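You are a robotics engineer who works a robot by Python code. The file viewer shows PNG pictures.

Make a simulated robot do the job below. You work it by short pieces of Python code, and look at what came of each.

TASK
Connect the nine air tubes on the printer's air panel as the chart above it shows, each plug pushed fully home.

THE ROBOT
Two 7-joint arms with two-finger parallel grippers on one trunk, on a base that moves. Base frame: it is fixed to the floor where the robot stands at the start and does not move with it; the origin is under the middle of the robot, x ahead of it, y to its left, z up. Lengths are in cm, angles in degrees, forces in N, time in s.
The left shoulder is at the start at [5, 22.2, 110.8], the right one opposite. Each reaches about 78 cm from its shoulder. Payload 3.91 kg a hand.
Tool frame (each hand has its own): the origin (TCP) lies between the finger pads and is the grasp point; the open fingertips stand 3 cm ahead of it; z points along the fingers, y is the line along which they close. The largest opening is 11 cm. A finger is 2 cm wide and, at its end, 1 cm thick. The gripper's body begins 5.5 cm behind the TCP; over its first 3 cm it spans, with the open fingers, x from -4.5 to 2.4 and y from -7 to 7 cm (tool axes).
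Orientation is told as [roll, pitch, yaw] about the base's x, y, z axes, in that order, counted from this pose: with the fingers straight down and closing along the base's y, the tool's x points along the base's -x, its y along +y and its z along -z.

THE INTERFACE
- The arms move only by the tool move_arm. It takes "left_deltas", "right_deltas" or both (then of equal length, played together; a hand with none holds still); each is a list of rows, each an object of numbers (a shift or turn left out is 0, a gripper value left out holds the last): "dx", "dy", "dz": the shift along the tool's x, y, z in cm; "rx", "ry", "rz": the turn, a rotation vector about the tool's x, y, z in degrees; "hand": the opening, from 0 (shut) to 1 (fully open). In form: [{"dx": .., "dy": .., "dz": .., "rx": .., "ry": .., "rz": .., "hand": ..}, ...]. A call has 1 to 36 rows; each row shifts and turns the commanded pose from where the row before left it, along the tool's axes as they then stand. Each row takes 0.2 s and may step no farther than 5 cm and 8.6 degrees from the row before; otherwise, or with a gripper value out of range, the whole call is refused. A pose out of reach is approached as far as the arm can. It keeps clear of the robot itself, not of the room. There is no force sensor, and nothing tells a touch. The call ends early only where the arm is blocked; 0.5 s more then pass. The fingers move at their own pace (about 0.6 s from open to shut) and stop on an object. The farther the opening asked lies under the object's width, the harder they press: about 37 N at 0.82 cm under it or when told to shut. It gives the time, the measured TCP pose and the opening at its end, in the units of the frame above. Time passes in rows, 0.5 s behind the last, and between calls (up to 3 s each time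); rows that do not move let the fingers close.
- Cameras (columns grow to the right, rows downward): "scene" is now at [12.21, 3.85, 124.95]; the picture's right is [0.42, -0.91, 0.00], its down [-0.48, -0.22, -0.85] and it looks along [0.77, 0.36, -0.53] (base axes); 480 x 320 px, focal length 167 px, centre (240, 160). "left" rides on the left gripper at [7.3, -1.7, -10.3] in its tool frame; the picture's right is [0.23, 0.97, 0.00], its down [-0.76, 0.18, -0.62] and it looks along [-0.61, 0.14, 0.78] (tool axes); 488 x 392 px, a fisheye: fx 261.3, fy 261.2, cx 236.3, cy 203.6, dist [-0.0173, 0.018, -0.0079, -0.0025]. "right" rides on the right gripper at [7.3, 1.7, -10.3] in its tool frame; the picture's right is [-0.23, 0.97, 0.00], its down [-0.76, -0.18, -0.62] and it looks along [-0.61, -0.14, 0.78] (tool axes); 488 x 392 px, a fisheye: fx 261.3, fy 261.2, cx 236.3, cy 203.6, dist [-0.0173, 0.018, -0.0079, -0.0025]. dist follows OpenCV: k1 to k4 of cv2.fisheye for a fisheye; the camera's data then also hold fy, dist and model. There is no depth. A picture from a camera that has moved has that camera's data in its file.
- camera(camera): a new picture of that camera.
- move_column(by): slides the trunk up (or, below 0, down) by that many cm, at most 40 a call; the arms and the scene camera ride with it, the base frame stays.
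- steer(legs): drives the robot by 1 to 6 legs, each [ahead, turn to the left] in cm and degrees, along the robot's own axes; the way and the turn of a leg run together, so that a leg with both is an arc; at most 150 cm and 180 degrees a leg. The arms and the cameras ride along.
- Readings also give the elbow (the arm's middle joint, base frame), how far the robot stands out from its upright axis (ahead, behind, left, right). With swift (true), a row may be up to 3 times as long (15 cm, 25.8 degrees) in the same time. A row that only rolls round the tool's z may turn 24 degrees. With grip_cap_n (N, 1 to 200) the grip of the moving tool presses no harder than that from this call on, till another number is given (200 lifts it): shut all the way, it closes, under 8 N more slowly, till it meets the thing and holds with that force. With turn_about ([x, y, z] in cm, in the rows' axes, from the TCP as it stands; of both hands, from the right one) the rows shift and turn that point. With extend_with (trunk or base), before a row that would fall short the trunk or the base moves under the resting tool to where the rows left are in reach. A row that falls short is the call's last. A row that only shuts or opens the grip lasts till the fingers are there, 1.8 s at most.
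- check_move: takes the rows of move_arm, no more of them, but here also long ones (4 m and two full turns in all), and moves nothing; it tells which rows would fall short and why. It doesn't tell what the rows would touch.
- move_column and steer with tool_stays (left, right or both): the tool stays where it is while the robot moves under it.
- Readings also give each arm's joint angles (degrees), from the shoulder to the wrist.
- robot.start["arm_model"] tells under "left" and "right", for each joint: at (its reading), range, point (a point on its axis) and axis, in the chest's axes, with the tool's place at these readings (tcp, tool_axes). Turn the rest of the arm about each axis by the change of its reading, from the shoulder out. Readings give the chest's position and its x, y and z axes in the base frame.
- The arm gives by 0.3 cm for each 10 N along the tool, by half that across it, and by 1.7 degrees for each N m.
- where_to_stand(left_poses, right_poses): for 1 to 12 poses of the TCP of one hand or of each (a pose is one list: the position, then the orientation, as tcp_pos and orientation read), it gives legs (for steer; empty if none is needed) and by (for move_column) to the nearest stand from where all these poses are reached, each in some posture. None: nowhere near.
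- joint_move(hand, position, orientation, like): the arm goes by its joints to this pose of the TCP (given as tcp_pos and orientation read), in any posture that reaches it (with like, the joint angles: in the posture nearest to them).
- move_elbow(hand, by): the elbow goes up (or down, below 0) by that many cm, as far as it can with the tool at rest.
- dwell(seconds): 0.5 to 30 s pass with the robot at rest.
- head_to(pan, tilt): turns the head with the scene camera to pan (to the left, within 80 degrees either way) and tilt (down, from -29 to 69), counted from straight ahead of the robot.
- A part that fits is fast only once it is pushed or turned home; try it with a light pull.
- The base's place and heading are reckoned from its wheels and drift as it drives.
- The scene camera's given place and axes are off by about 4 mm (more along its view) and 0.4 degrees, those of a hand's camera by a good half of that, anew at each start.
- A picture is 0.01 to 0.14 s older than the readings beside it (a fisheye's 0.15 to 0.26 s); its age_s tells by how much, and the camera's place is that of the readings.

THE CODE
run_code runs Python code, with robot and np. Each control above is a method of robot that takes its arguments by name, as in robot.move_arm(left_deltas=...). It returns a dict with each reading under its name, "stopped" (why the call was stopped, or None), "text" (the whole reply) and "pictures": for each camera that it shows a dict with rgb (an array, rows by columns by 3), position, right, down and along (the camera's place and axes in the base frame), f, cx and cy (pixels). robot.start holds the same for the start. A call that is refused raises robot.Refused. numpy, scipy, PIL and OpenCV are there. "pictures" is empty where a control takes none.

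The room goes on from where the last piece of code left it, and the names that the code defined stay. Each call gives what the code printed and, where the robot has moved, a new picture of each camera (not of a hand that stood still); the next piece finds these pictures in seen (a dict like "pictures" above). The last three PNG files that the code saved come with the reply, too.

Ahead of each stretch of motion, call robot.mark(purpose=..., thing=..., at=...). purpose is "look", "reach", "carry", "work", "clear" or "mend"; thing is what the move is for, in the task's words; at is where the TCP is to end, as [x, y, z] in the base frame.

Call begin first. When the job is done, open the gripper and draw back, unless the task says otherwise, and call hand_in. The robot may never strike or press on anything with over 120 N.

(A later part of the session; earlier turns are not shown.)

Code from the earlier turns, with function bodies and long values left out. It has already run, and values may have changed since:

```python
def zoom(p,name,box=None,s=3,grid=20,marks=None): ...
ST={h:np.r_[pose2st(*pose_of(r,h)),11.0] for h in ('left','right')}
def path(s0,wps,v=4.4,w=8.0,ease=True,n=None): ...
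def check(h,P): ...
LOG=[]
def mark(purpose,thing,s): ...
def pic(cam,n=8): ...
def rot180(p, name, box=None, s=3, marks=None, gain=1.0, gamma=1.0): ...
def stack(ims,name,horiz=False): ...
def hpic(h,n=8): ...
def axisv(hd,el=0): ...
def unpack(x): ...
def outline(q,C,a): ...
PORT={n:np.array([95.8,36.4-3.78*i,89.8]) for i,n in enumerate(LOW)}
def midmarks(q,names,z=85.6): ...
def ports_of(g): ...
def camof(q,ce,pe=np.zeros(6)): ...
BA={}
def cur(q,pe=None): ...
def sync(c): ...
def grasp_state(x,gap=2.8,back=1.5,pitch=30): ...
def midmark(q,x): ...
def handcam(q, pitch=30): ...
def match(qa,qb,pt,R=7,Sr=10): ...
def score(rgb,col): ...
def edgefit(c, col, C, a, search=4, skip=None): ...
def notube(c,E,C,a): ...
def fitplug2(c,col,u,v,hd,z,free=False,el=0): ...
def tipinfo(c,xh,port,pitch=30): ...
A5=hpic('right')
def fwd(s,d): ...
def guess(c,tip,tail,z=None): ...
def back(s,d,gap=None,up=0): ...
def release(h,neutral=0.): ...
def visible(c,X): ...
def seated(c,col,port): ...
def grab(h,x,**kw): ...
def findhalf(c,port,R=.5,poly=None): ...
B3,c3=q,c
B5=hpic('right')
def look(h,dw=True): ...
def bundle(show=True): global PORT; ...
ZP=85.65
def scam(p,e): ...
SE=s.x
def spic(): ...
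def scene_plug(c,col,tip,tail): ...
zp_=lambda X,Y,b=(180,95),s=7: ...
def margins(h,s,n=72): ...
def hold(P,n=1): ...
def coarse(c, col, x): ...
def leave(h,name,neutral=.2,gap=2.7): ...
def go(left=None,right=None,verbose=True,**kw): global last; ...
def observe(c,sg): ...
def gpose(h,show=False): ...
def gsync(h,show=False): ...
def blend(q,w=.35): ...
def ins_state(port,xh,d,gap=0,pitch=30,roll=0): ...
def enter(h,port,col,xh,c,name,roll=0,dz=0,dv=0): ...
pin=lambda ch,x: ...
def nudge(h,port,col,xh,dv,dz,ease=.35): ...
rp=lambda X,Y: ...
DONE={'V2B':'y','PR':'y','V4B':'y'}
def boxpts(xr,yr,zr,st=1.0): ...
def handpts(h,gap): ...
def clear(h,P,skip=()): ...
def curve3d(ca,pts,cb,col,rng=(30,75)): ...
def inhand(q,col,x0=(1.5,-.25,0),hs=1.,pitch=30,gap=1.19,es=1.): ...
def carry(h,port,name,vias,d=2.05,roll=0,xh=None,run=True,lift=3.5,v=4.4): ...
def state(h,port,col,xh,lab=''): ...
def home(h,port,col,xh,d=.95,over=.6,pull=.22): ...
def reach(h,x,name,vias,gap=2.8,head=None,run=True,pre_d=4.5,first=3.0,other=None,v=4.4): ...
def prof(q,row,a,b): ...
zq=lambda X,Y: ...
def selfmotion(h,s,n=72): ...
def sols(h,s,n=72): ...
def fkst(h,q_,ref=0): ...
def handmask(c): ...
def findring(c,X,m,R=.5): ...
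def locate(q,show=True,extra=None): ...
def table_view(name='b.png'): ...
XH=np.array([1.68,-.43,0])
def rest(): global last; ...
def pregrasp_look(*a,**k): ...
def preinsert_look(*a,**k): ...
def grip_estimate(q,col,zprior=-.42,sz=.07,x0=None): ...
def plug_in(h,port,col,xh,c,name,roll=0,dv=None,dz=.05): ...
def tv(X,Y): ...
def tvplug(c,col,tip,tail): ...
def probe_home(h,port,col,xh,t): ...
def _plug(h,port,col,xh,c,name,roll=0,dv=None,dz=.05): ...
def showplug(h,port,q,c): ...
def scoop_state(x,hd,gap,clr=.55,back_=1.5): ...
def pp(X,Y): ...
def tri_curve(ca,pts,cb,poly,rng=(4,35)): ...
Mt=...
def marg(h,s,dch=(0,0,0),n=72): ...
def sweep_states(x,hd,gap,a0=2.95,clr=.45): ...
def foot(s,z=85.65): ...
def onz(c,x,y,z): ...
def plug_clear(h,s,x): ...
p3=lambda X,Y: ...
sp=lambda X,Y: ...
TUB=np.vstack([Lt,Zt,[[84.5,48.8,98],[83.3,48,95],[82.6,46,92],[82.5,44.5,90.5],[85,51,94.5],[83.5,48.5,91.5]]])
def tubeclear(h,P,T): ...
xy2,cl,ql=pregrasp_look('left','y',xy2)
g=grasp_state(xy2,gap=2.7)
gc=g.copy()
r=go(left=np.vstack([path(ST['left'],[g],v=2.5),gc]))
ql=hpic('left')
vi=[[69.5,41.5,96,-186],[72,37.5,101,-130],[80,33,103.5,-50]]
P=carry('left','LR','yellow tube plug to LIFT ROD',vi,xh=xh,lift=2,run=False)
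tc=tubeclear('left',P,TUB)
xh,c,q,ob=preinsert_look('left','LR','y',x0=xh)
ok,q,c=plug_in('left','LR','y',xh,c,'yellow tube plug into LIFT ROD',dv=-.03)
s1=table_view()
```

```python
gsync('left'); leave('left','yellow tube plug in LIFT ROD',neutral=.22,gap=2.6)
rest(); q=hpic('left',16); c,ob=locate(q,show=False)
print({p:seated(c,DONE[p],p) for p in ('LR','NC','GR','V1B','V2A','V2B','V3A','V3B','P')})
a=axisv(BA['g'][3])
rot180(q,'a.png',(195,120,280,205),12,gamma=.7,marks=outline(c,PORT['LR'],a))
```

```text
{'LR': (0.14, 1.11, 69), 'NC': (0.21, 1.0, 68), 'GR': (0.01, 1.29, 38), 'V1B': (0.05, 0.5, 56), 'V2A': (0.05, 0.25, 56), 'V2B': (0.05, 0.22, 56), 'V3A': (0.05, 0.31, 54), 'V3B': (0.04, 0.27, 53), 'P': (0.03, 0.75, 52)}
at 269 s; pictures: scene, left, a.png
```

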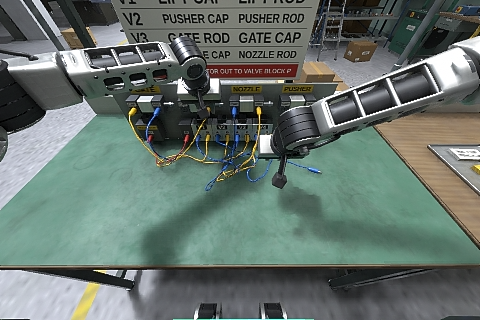

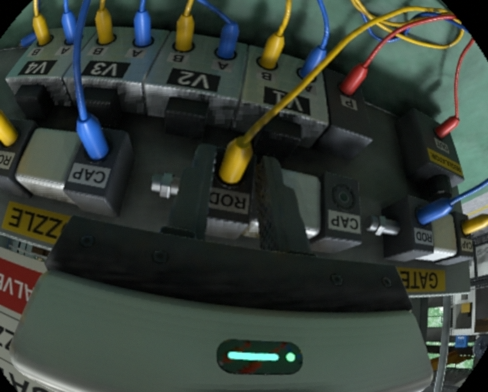

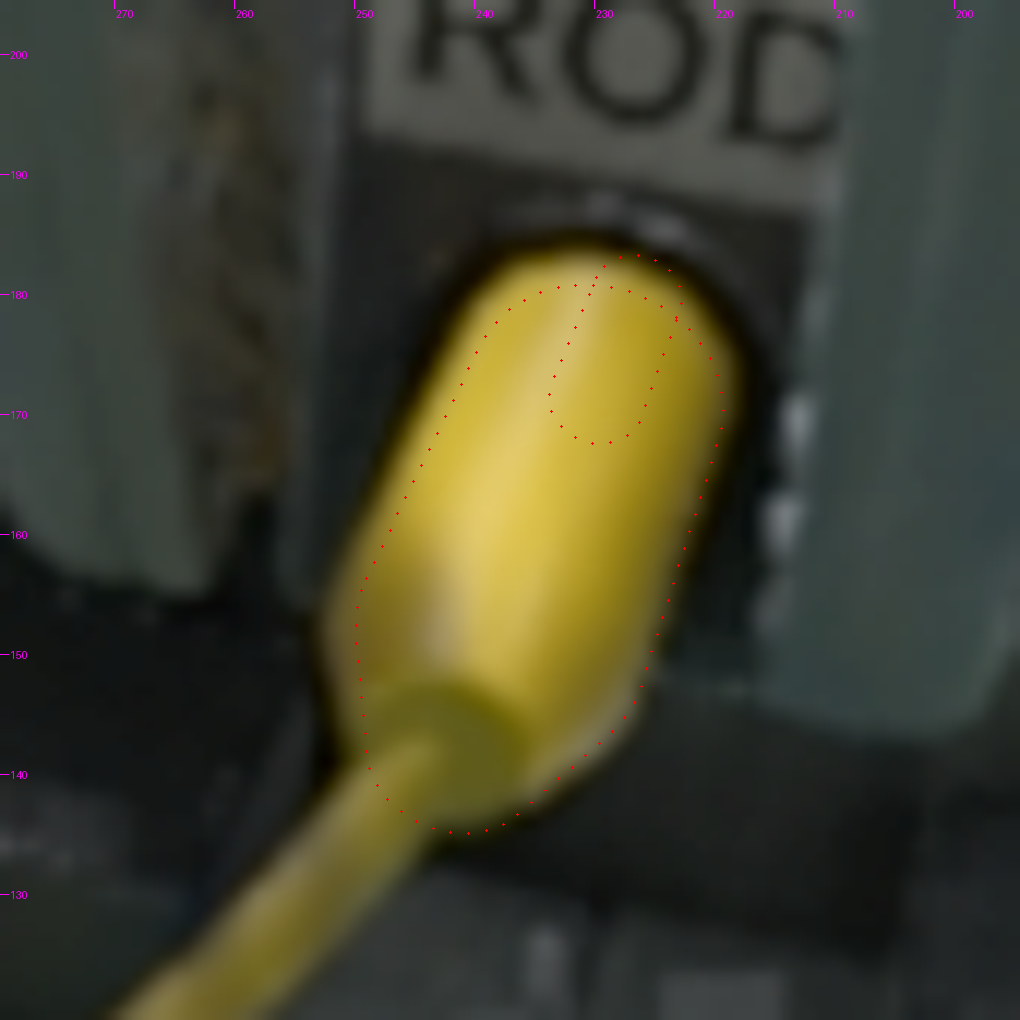

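```python
qr=hpic('right',16); cr,ob=locate(qr,show=False); print(list(ob))
xb2=tvplug(s1,'b',(1310,327),(1253,305)); print(xb2)
xb2,e,k=fitplug2(cr,'b',*coarse(cr,'b',xb2),ZP); print(xb2[:3],e,k)
rot180(qr,'a.png',(40,0,488,250),3.3,gamma=.75)
Md=np.vstack([np.linspace(Mt[i],Mt[i+1],5) for i in range(len(Mt)-1)])
for hd in (-114,-107,-100,-90,-80,-70):
    g=grasp_state(xb2); g[3]=hd; up=g.copy(); up[2]+=3
    print(hd,tubeclear('right',[g,up,back(g,3.5)],Md),marg('right',g))
for ro in (0,10,20,30,35,40):
    s=ins_state('LC',XH,-.3,roll=ro); print(ro,marg('right',s),clear('right',[ins_state('LC',XH,0,roll=ro)]))
```

```text
['V1A', 'V1B', 'V2A', 'V2B', 'V3A', 'P', 'LC']
[  80.89512546   -7.30495588 -112.36047469]
[  81.31972501   -7.37193009 -114.35840445] 0.2550751017288633 45
-114 [0.6 0.2 0.2] (27, [86.0, 22.0, -120.0, 66.0, -91.0, 88.0, -22.0])
-107 [0.5 0.2 0.3] (27, [87.0, 23.0, -120.0, 70.0, -95.0, 87.0, -24.0])
-100 [0.6 0.2 0.2] (27, [85.0, 26.0, -115.0, 74.0, -102.0, 88.0, -28.0])
-90 [0.9 0.4 0.4] (29, [85.0, 28.0, -116.0, 80.0, -107.0, 86.0, -33.0])
-80 [2.2 1.1 1.1] (30, [86.0, 31.0, -117.0, 85.0, -112.0, 84.0, -38.0])
-70 [2.5 1.9 1.5] (31, [83.0, 34.0, -112.0, 91.0, 60.0, -84.0, 135.0])
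0 None {'body': (5.4, 'cyl'), 'wrist': (9.4, 'plate'), 'cam': (12.5, 'GR'), 'fing': (0.3, 'cyl')}
10 None {'body': (4.3, 'cyl'), 'wrist': (9.5, 'plate'), 'cam': (12.9, 'cyl'), 'fing': (0.3, 'cyl')}
20 (3, [87.0, -20.0, -89.0, 35.0, 70.0, -57.0, 65.0]) {'body': (2.9, 'cyl'), 'wrist': (9.5, 'plate'), 'cam': (12.3, 'LR'), 'fing': (0.3, 'cyl')}
30 (12, [85.0, -11.0, -89.0, 47.0, 70.0, -49.0, 72.0]) {'body': (1.7, 'cyl'), 'wrist': (9.4, 'cyl'), 'cam': (11.5, 'LR'), 'fing': (0.3, 'cyl')}
35 (15, [85.0, -8.0, -90.0, 51.0, 72.0, -44.0, 75.0]) {'body': (1.6, 'cyl'), 'wrist': (8.7, 'cyl'), 'cam': (11.2, 'LR'), 'fing': (0.3, 'cyl')}
40 (18, [85.0, -5.0, -92.0, 54.0, 73.0, -39.0, 78.0]) {'body': (1.6, 'cyl'), 'wrist': (8.0, 'cyl'), 'cam': (10.8, 'LR'), 'fing': (0.3, 'cyl')}
at 269 s; pictures: a.png
```

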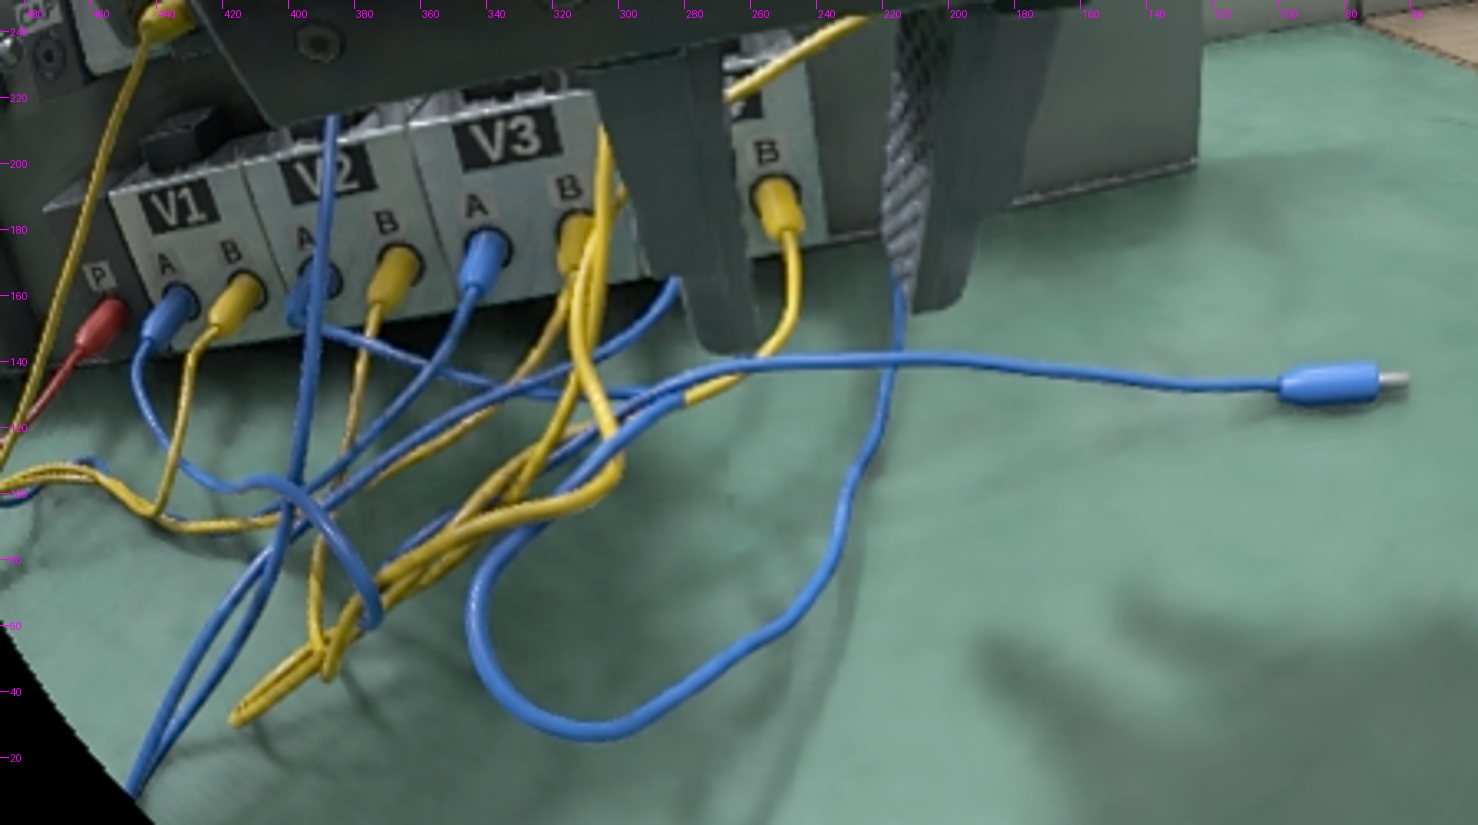

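```python
gsync('right')
g=grasp_state(xb2); g[3]=-102
hov=g.copy(); hov[0]-=2.8; hov[1]+=1.0; hov[2]+=2.8
PRt=hold(path(ST['right'],[[75,2,94.5,-45,30,0,2.9],[75.5,-4,90.3,-90,30,0,2.9],hov]))
PL=hold(path(ST['left'],[back(ST['left'],3),[84,36,108,0,30,0,2.6],[76,58,109,0,30,0,2.6]]))
print(len(PRt),len(PL),check('right',PRt),check('left',PL),clear('left',PL[1:]),tubeclear('right',PRt,Md))
assert check('right',PRt).startswith('every') and check('left',PL).startswith('every')
mark('reach','blue tube plug for LIFT CAP',g)
go(left=PL,right=PRt)
xb2,cr,qr=pregrasp_look('right','b',xb2)
```

```text
16 11 every row is in reach every row is in reach {'body': (10.5, 'plate'), 'wrist': (13.9, 'plate'), 'cam': (17.7, 'LR'), 'fing': (4.3, 'LR')} [11.2 12.2 12.  11.5 10.8  9.7  8.6  7.7  6.9  6.4  6.3  5.9  4.7  2.1  1.   1. ]
left cmd [ 76.   58.  109.    0.   30.    0.    2.6] meas-cmd [ 0.15 -0.12 -0.17  0.    0.1   0.  ] gap 2.62 q [99.0, 88.5, -86.0, 122.5, 80.1, -76.0, 35.4] elbow [ 41.  73. 122.] chest z 121.25 t 272.2
right cmd [  79.14   -5.01   88.69 -102.     30.      0.      2.8 ] meas-cmd [-0.07  0.28 -0.17  0.   -0.2  -0.17] gap 2.84 q [90.9, 27.8, -118.9, 84.1, -97.0, 89.7, -20.3] elbow [ 65. -14. 121.] chest z 121.25 t 272.2
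chain-reading [ 0.09 -0.27 -0.  ] [-0.22 -0.15 -0.01]
plug [  80.87   -7.46 -114.83] moved [-0.45 -0.09 -0.47] res 0.12 59
at 273 s; pictures: scene, right, left, a.png
```

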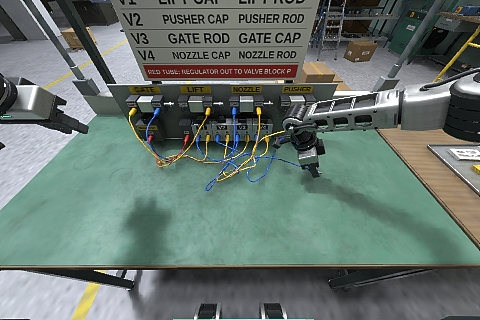

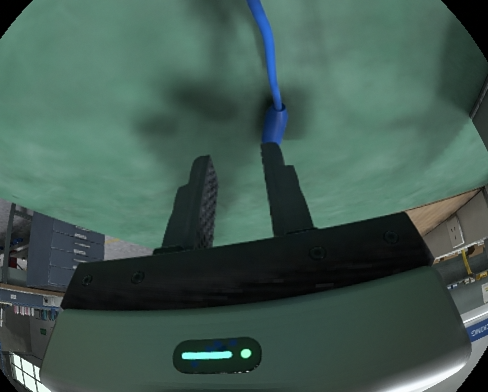

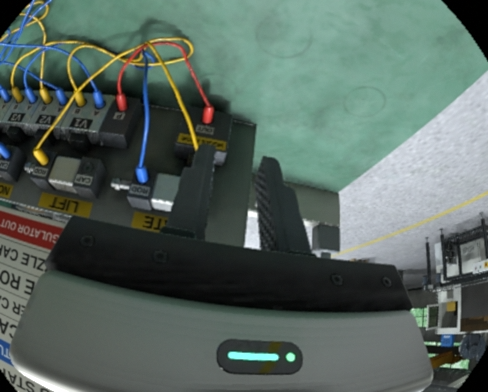

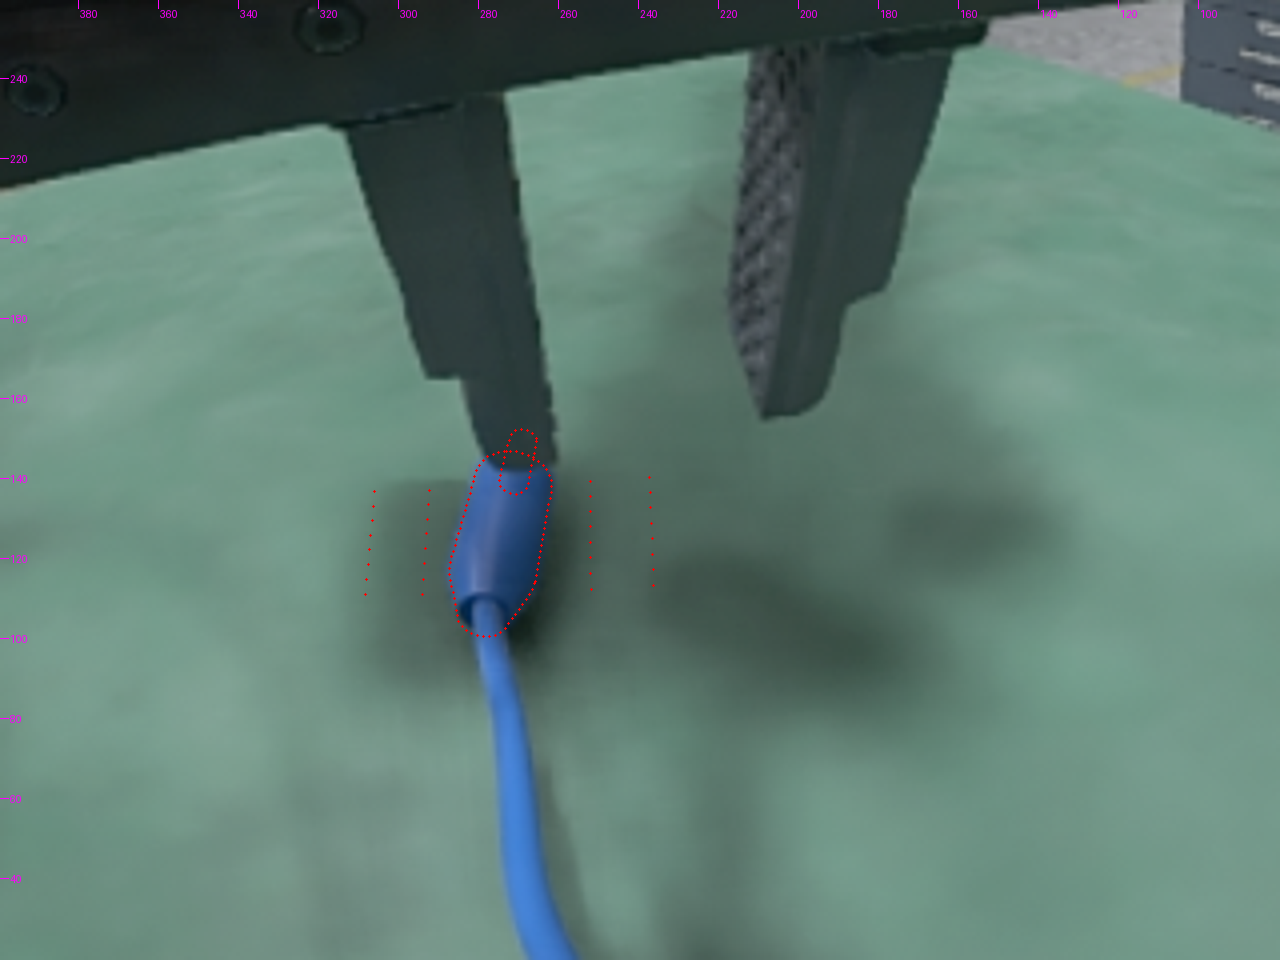

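```python
sync(cr); g=grasp_state(xb2,gap=2.8); g[3]=-104
w=g.copy(); w[0]-=.25; w[1]+=.3; w[2]+=1.8
gc=g.copy(); gc[6]=0
P=np.vstack([path(ST['right'],[w,g],v=2.2),gc]); print([plug_clear('right',s,xb2) for s in P[:-1]])
r=go(right=P); qr=hpic('right'); xh,ch,xf=grip_estimate(qr,'b')
s1=scam(pic('scene',8),SE); zoom(s1,'a.png',(170,90,340,200),7)
```

```text
[1.26, 0.8, 0.54, 0.51]
right cmd [  81.5    -6.1    85.89 -104.     30.      0.      0.  ] meas-cmd [-0.09  0.1   0.09 -0.05 -0.1   0.09] gap 1.23 q [86.9, 25.2, -119.1, 73.6, -97.7, 86.9, -24.6] elbow [ 65. -13. 119.] chest z 121.25 t 274.4
free fit [ 1.13 -0.17  0.25] res 0.14 28 -> used [ 1.42 -0.33  0.  ]
at 274 s; pictures: scene, right, a.png
```

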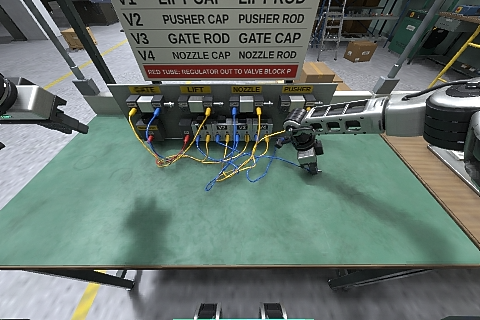

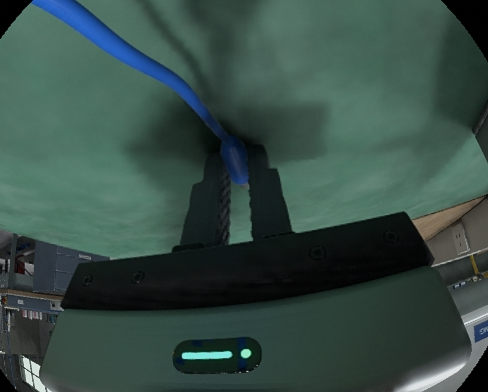

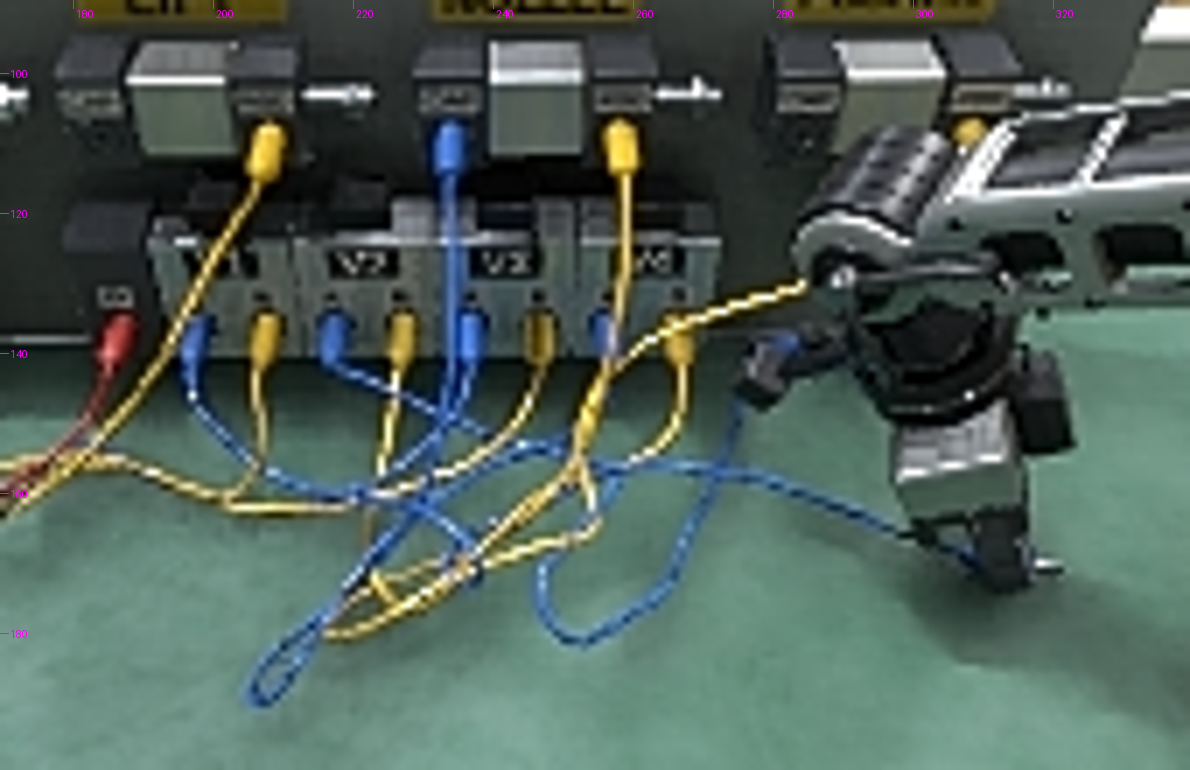

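```python
gsync('right')
P1=hold(path(ST['right'],[[77.5,-4.5,88,-100,30,0,0],[75,.5,94,-72,30,0,0],[76.5,10,101.5,-35,30,4,0],[80.5,24,105.5,-8,30,18,0]]))
sLC=ins_state('LC',xh,2.05,roll=35); w9=fwd(sLC,-3); w9[2]+=1.5
P2=hold(path(P1[-1],[w9,sLC]))
print(len(P1),len(P2),check('right',np.vstack([P1,P2])),clear('right',np.vstack([P1,P2])),tubeclear('right',P1,Md))
assert check('right',P1).startswith('every')
mark('carry','blue tube plug to LIFT CAP',ins_state('LC',xh,0,roll=35))
go(right=P1)
s1=scam(pic('scene',8),SE); zoom(s1,'a.png',(150,90,320,210),7)
ql=hpic('left'); rot180(ql,'b.png',(0,0,200,180),6,gamma=.75)
```

```text
16 8 every row is in reach {'body': (3.4, 'cyl'), 'wrist': (7.1, 'PR'), 'cam': (6.0, 'V4B'), 'fing': (2.1, 'cyl')} [ 1.3  3.6  5.   6.   6.6  7.9  9.7 11.8 14.2 16.2 17.8 17.9 17.9 17.9 17.8 17.8]
right cmd [ 80.5  24.  105.5  -8.   30.   18.    0. ] meas-cmd [-0.13  0.01 -0.   -0.23 -0.01  0.48] gap 1.23 q [106.8, 16.5, -103.3, 107.9, -111.9, 66.9, -67.9] elbow [ 66.  -8. 129.] chest z 121.04 t 277.9
at 278 s; pictures: scene, right, a.png, b.png
```

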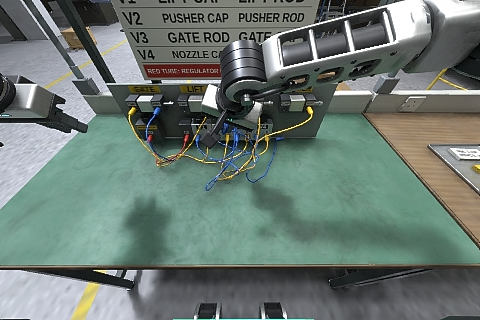

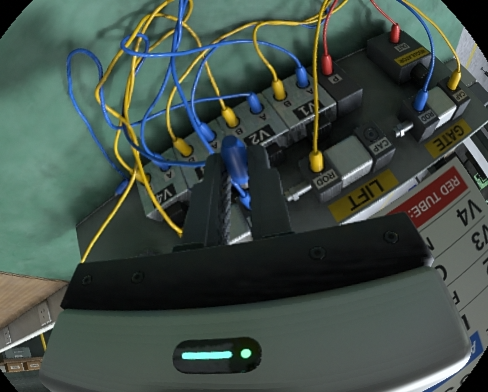

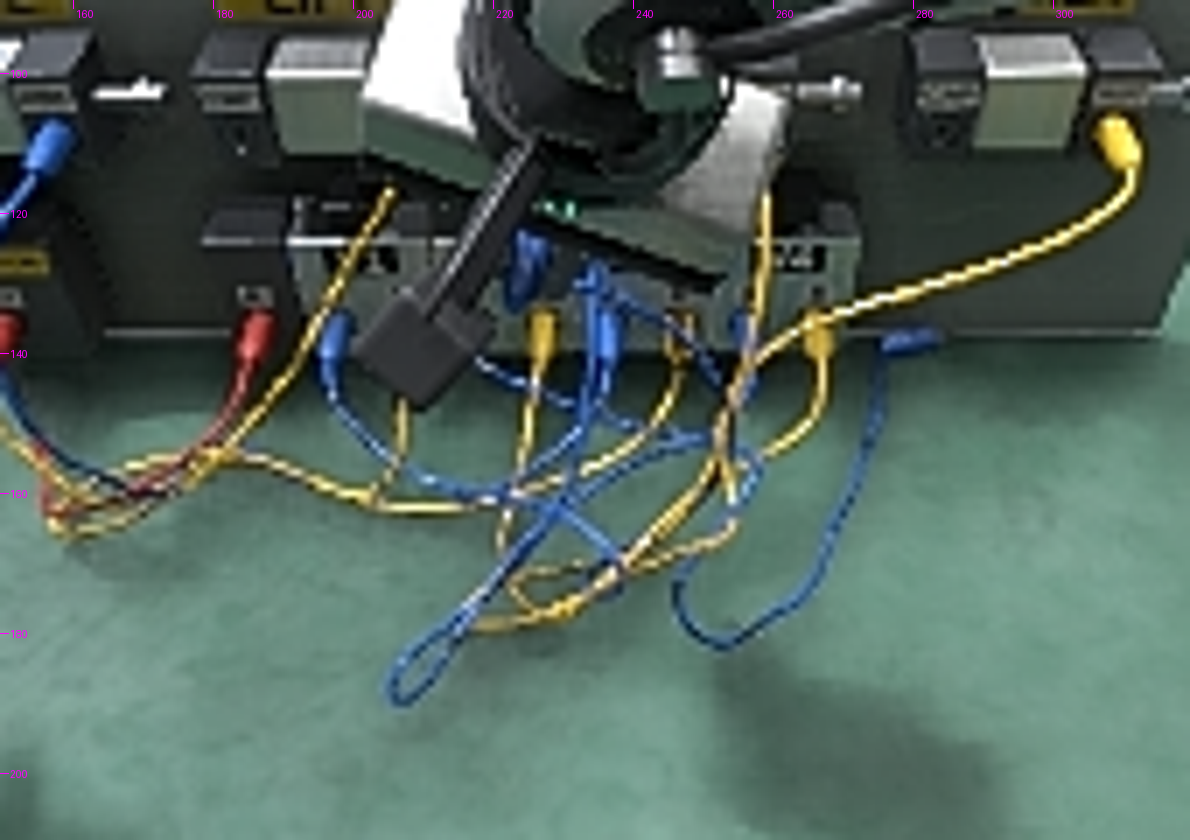

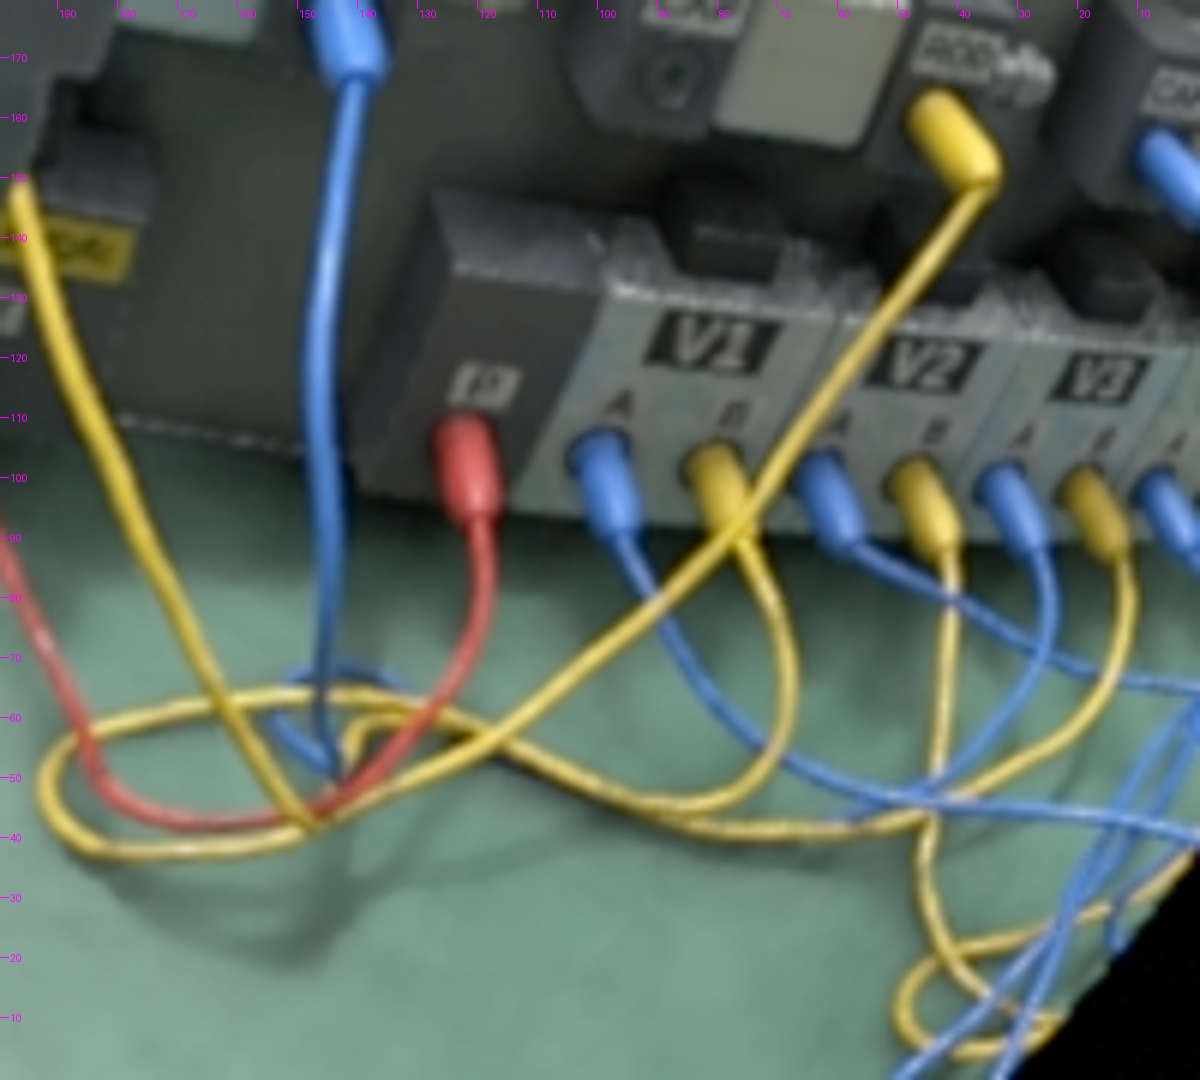

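```python
qr=hpic('right',16); rot180(qr,'a.png',(50,0,340,230),5,gamma=.7)
s1=scam(pic('scene',16),SE); zoom(s1,'b.png',(200,110,285,190),13,grid=10)
```

```text
at 278 s; pictures: a.png, b.png
```

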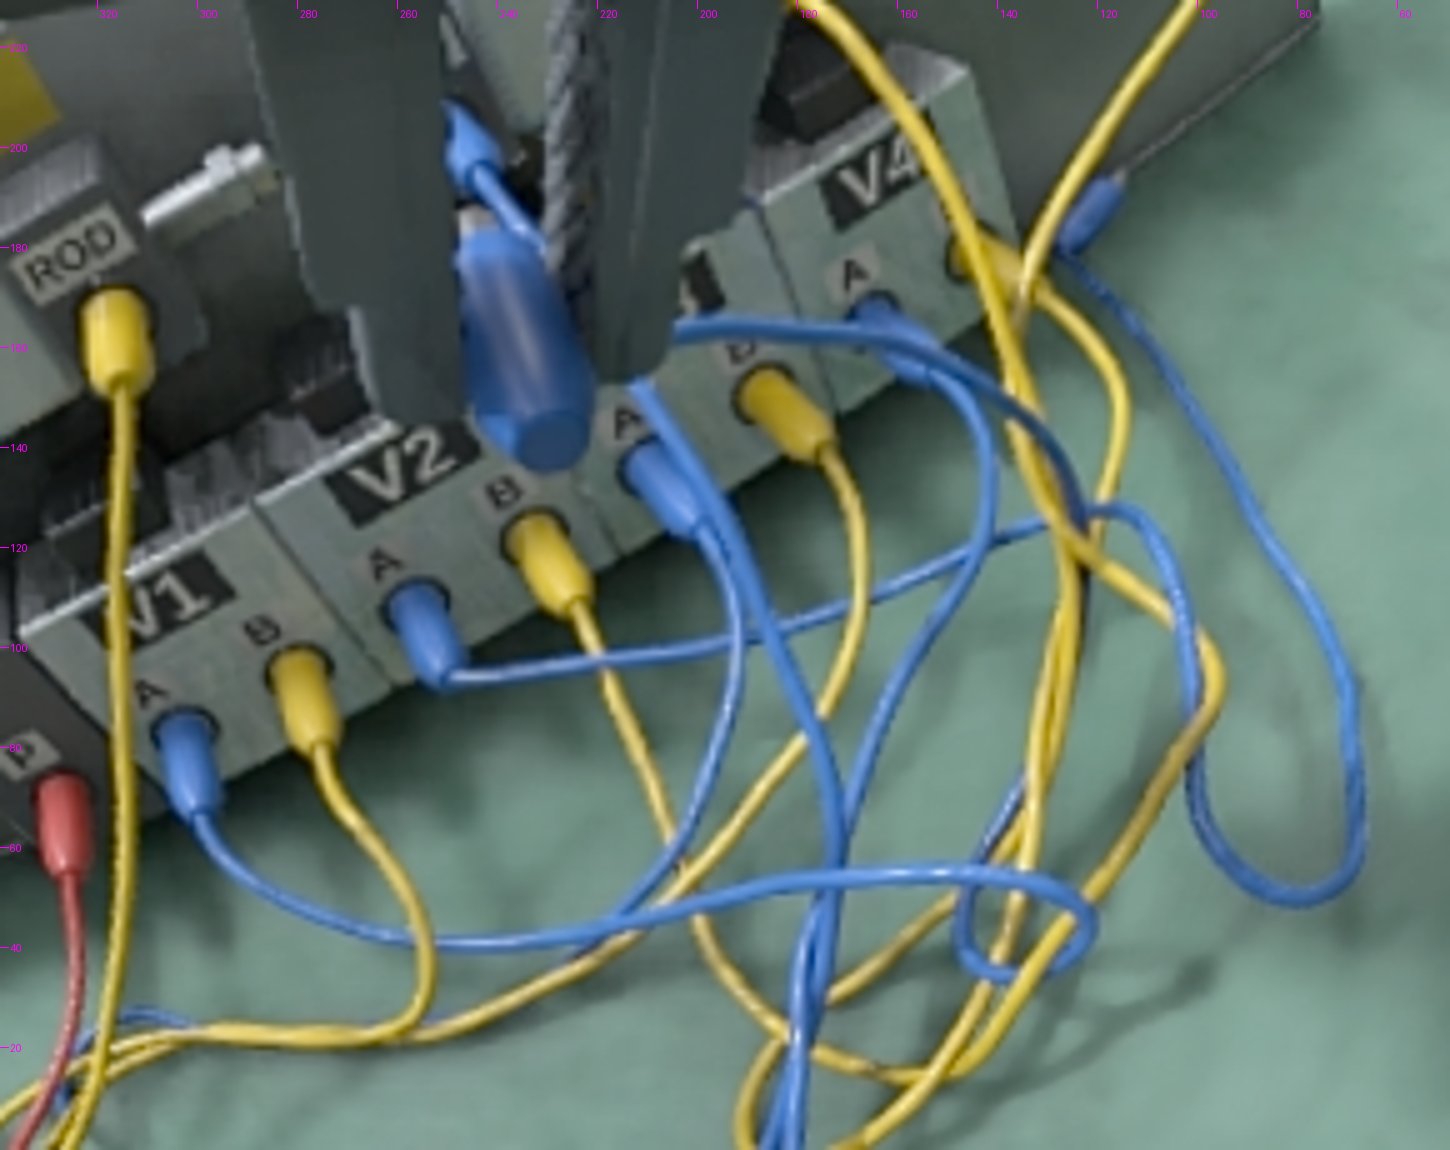

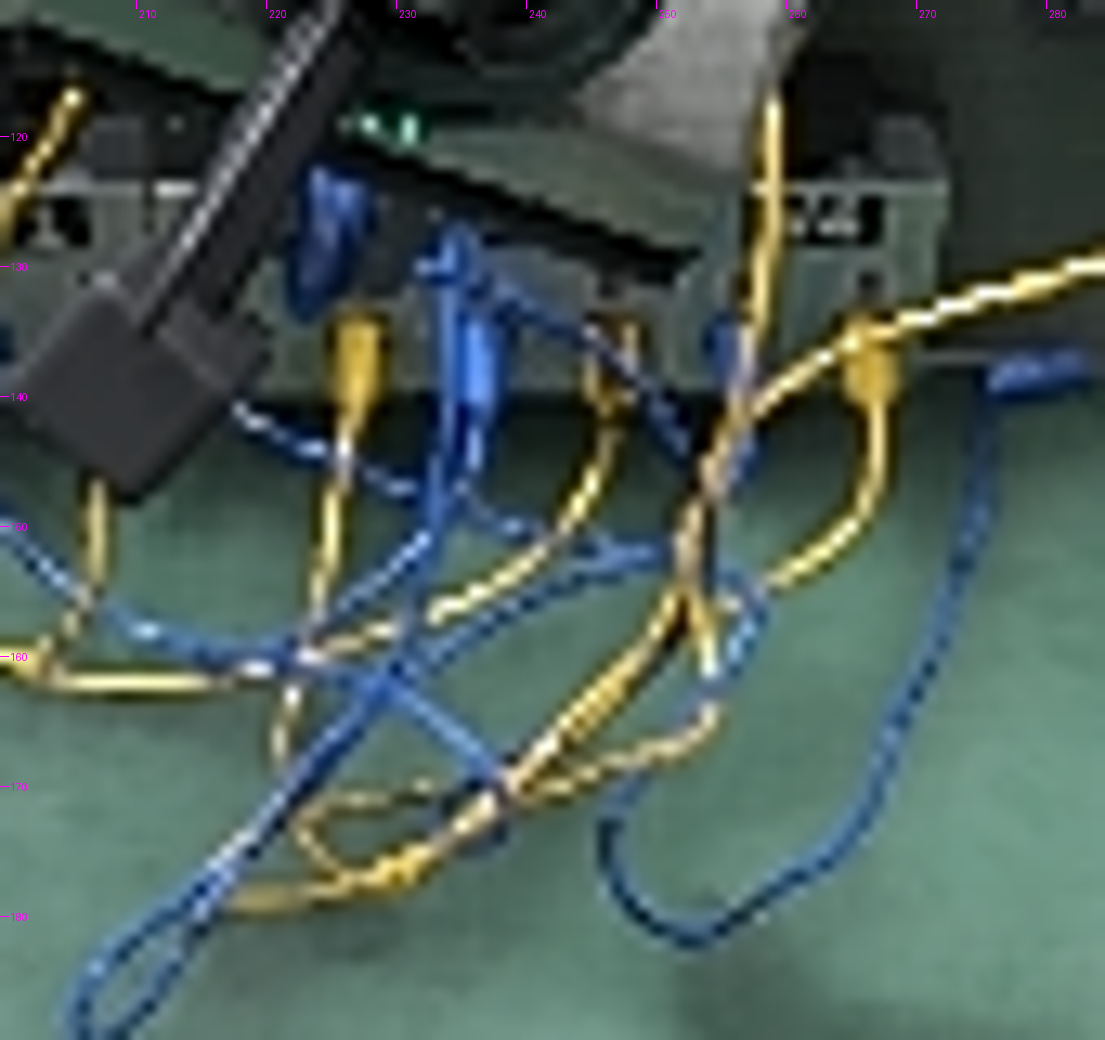

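```python
P2=hold(path(ST['right'],[w9,sLC],v=3.2)); print(check('right',P2))
go(right=P2)
xh,c,q,ob=preinsert_look('right','LC','b',x0=xh)
s1=scam(pic('scene',8),SE); zoom(s1,'b.png',(150,90,320,210),7)
ql=hpic('left'); rot180(ql,'c.png',(0,0,200,200),5,gamma=.75)
```

```text
every row is in reach
right cmd [ 92.35  38.85 101.88  -0.3   30.    35.     0.  ] meas-cmd [0.02 0.15 0.01 0.24 0.41 0.31] gap 1.23 q [89.8, -5.9, -98.5, 59.1, -107.3, 41.3, -94.6] elbow [ 67.   3. 120.] chest z 121.04 t 280.1
free fit [ 0.92 -0.06  5.39] res 0.29 17 -> used [ 1.29 -0.26  1.  ]
pose corr [-0.03 -0.13 -0.05 -0.03  0.02  0.  ] {'P': (0.78, 0.18, [-0.3, -0.3]), 'REG': (0.66, 0.21, [-0.9, -0.2]), 'GC': (0.82, 0.19, [-0.6, -0.5]), 'GR': (0.56, 0.18, [0.9, 1.2])}
{'shoulder': array([-2.28,  0.04,  0.17]), 'tip': array([-0.98,  0.03,  0.2 ]), 'head': -0.6, 'el': 1.1}
at 281 s; pictures: scene, right, a.png, b.png, c.png
```

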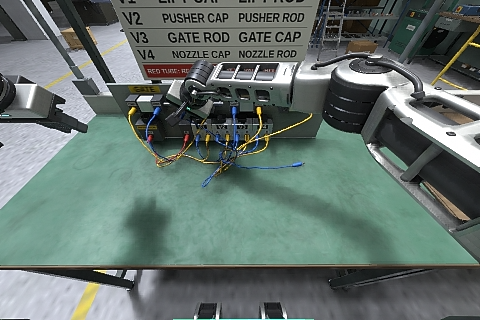

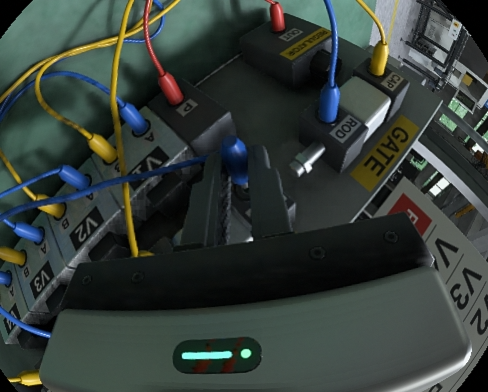

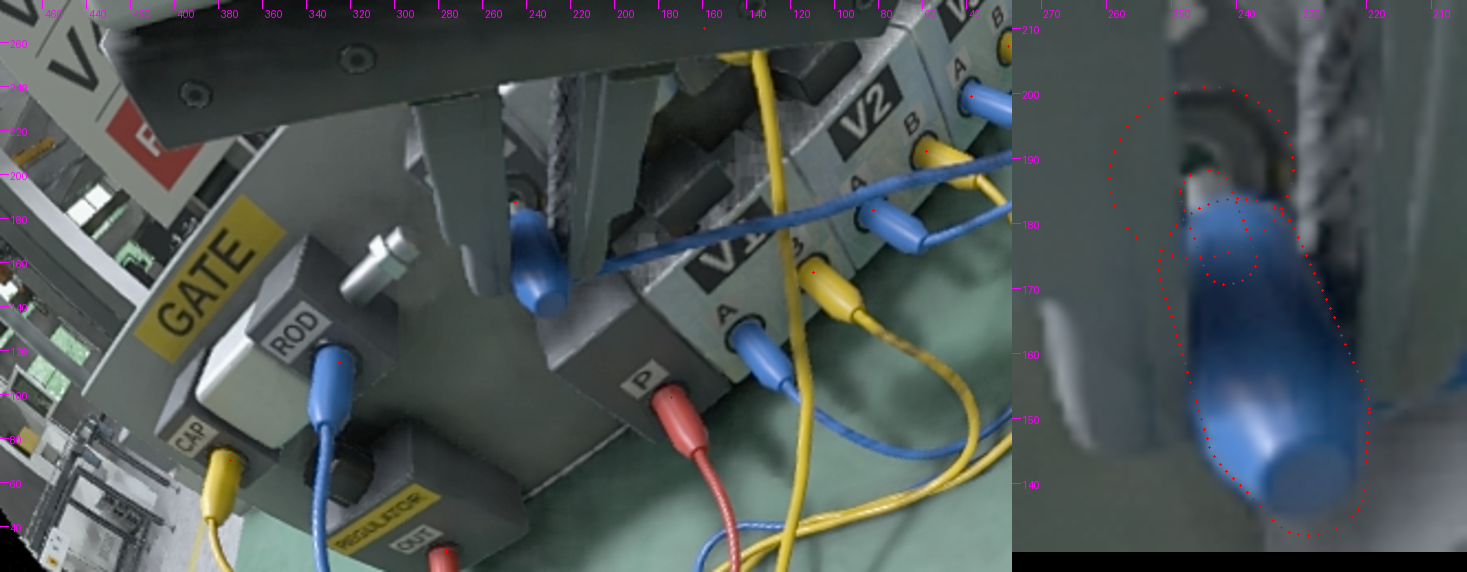

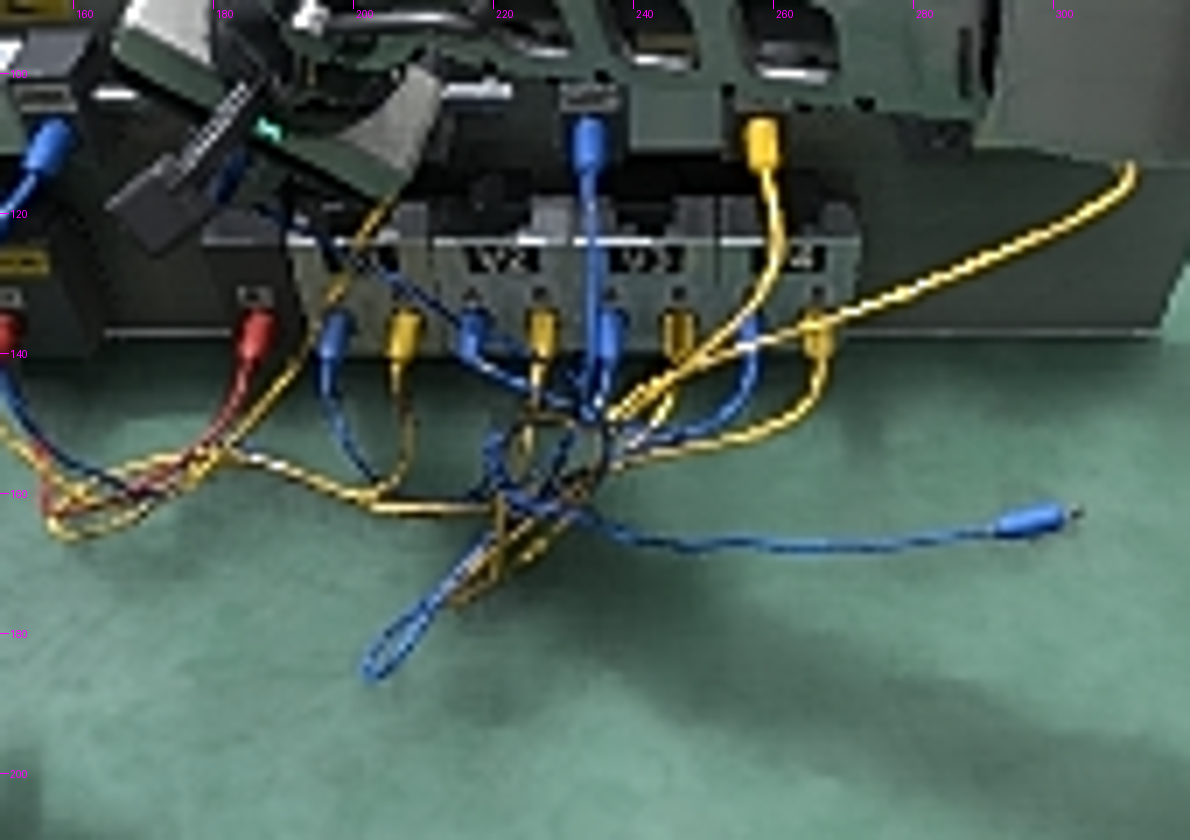

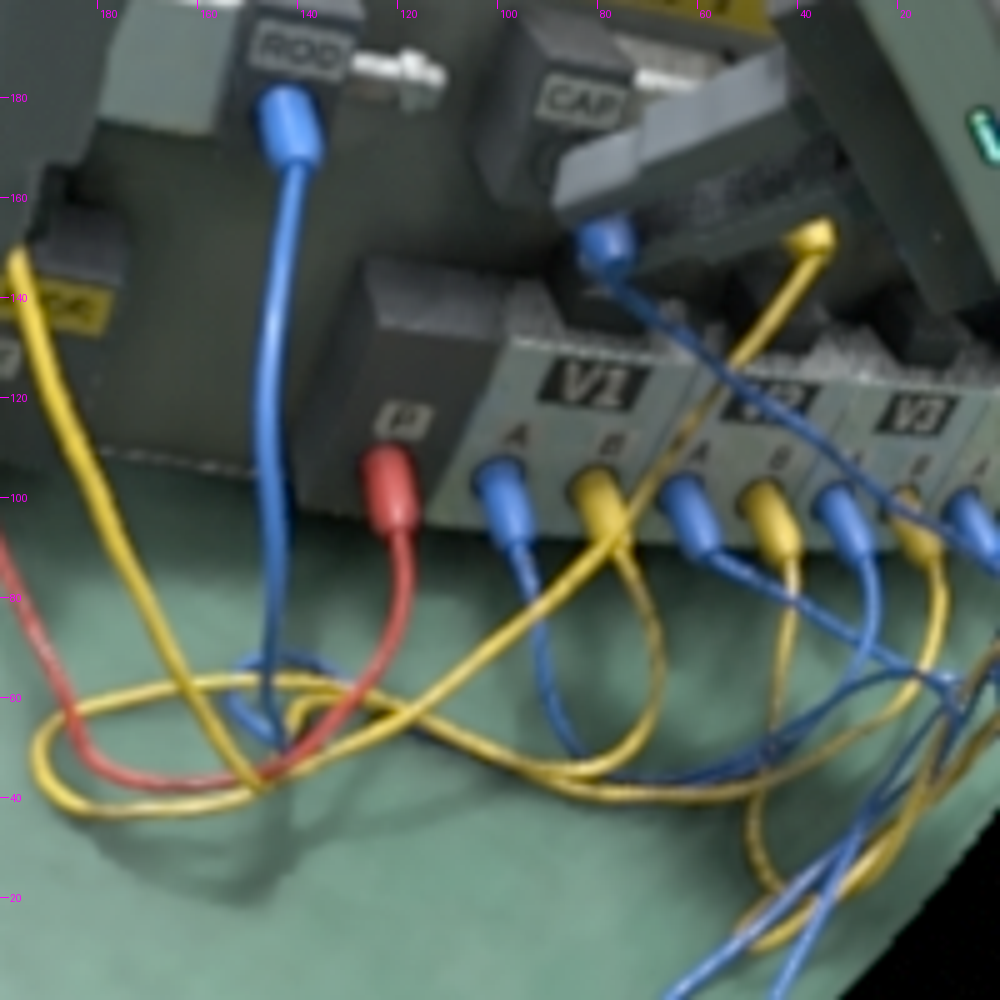

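```python
q=hpic('right',24); c,ob=locate(q)
xa,ca,ea,Ea=inhand(qr,'b',[1.3,-.3,0]); xb_,cb,eb,Eb=inhand(q,'b',[1.3,-.3,0]); print(xa,ea,len(Ea),xb_,eb,len(Eb))
bx=(210,125,265,205)
stack([rot180(qr,None,bx,11,gamma=.6,marks=outline(ca,[1.13,0,-.17],axisv(0,.25))),rot180(q,None,bx,11,gamma=.55,marks=outline(cb,[1.13,0,-.17],axisv(0,.25)))],'a.png',True)
```

```text
pose corr [-0.03 -0.13 -0.05 -0.03  0.02  0.  ] {'P': (0.78, 0.18, [-0.3, -0.3]), 'REG': (0.66, 0.21, [-0.9, -0.2]), 'GC': (0.82, 0.19, [-0.6, -0.5]), 'GR': (0.57, 0.18, [0.9, 1.2])}
[ 1.15434849 -0.21806276  3.82229127] 0.22872104503073842 29 [ 0.89653665 -0.0553072   5.38046559] 0.29802044058614996 16
at 281 s; pictures: a.png
```

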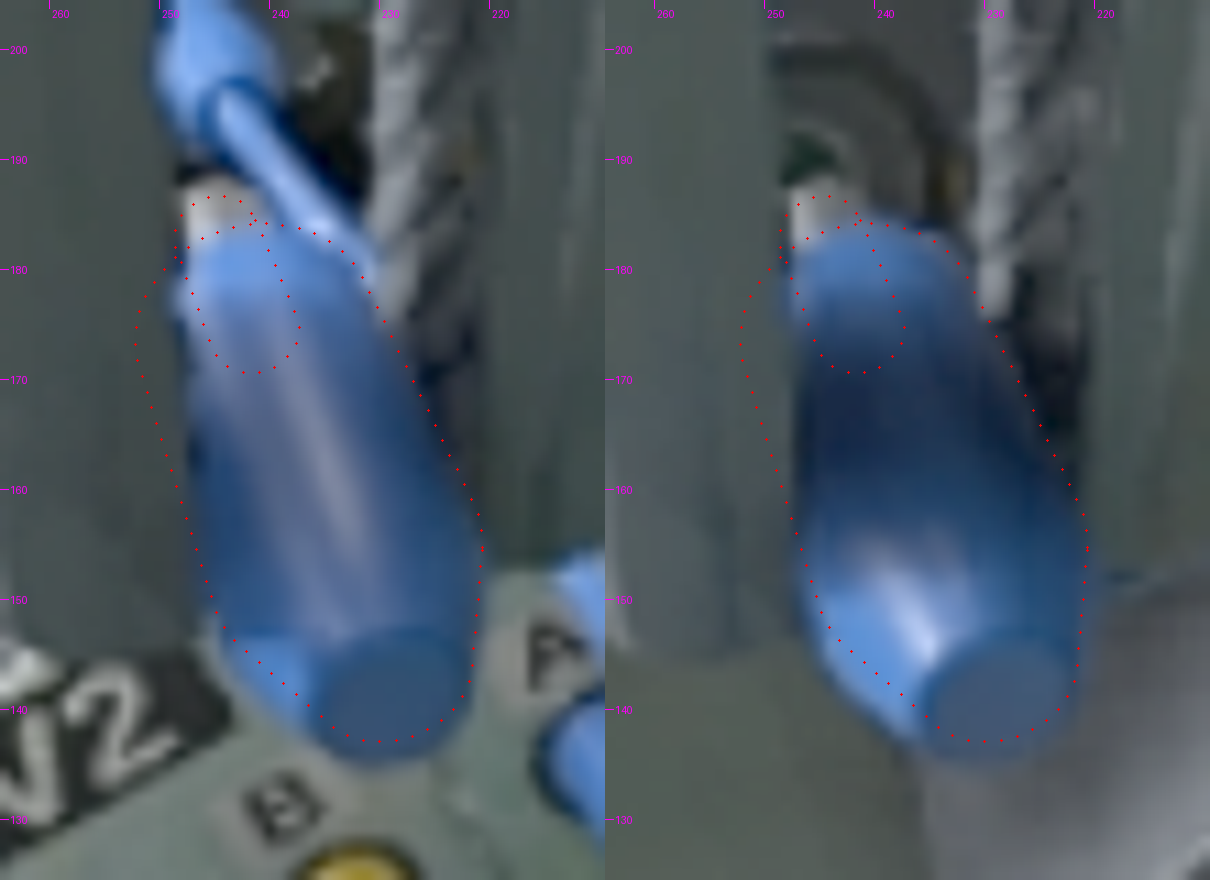

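```python
idx=[i for i,(h,s,m,r) in enumerate(LOG) if h=='right' and s[6]==0 and 'right' in r['pictures']]
for i in idx: print(i,LOG[i][1].round(1),LOG[i][3]['time'],LOG[i][3]['right_finger_gap'])
```

```text
at 281 s; pictures: none, as the robot has not moved
```

```python
bx=(213,128,260,200)
ims=[rot180(v,None,bx,7,gamma=.6,marks=outline(ca,[1.13,0,-.17],axisv(0,.25))) for v in (ch,q,B3,B5,A5)]
stack(ims,'a.png',True)
```

```text
at 281 s; pictures: a.png
```

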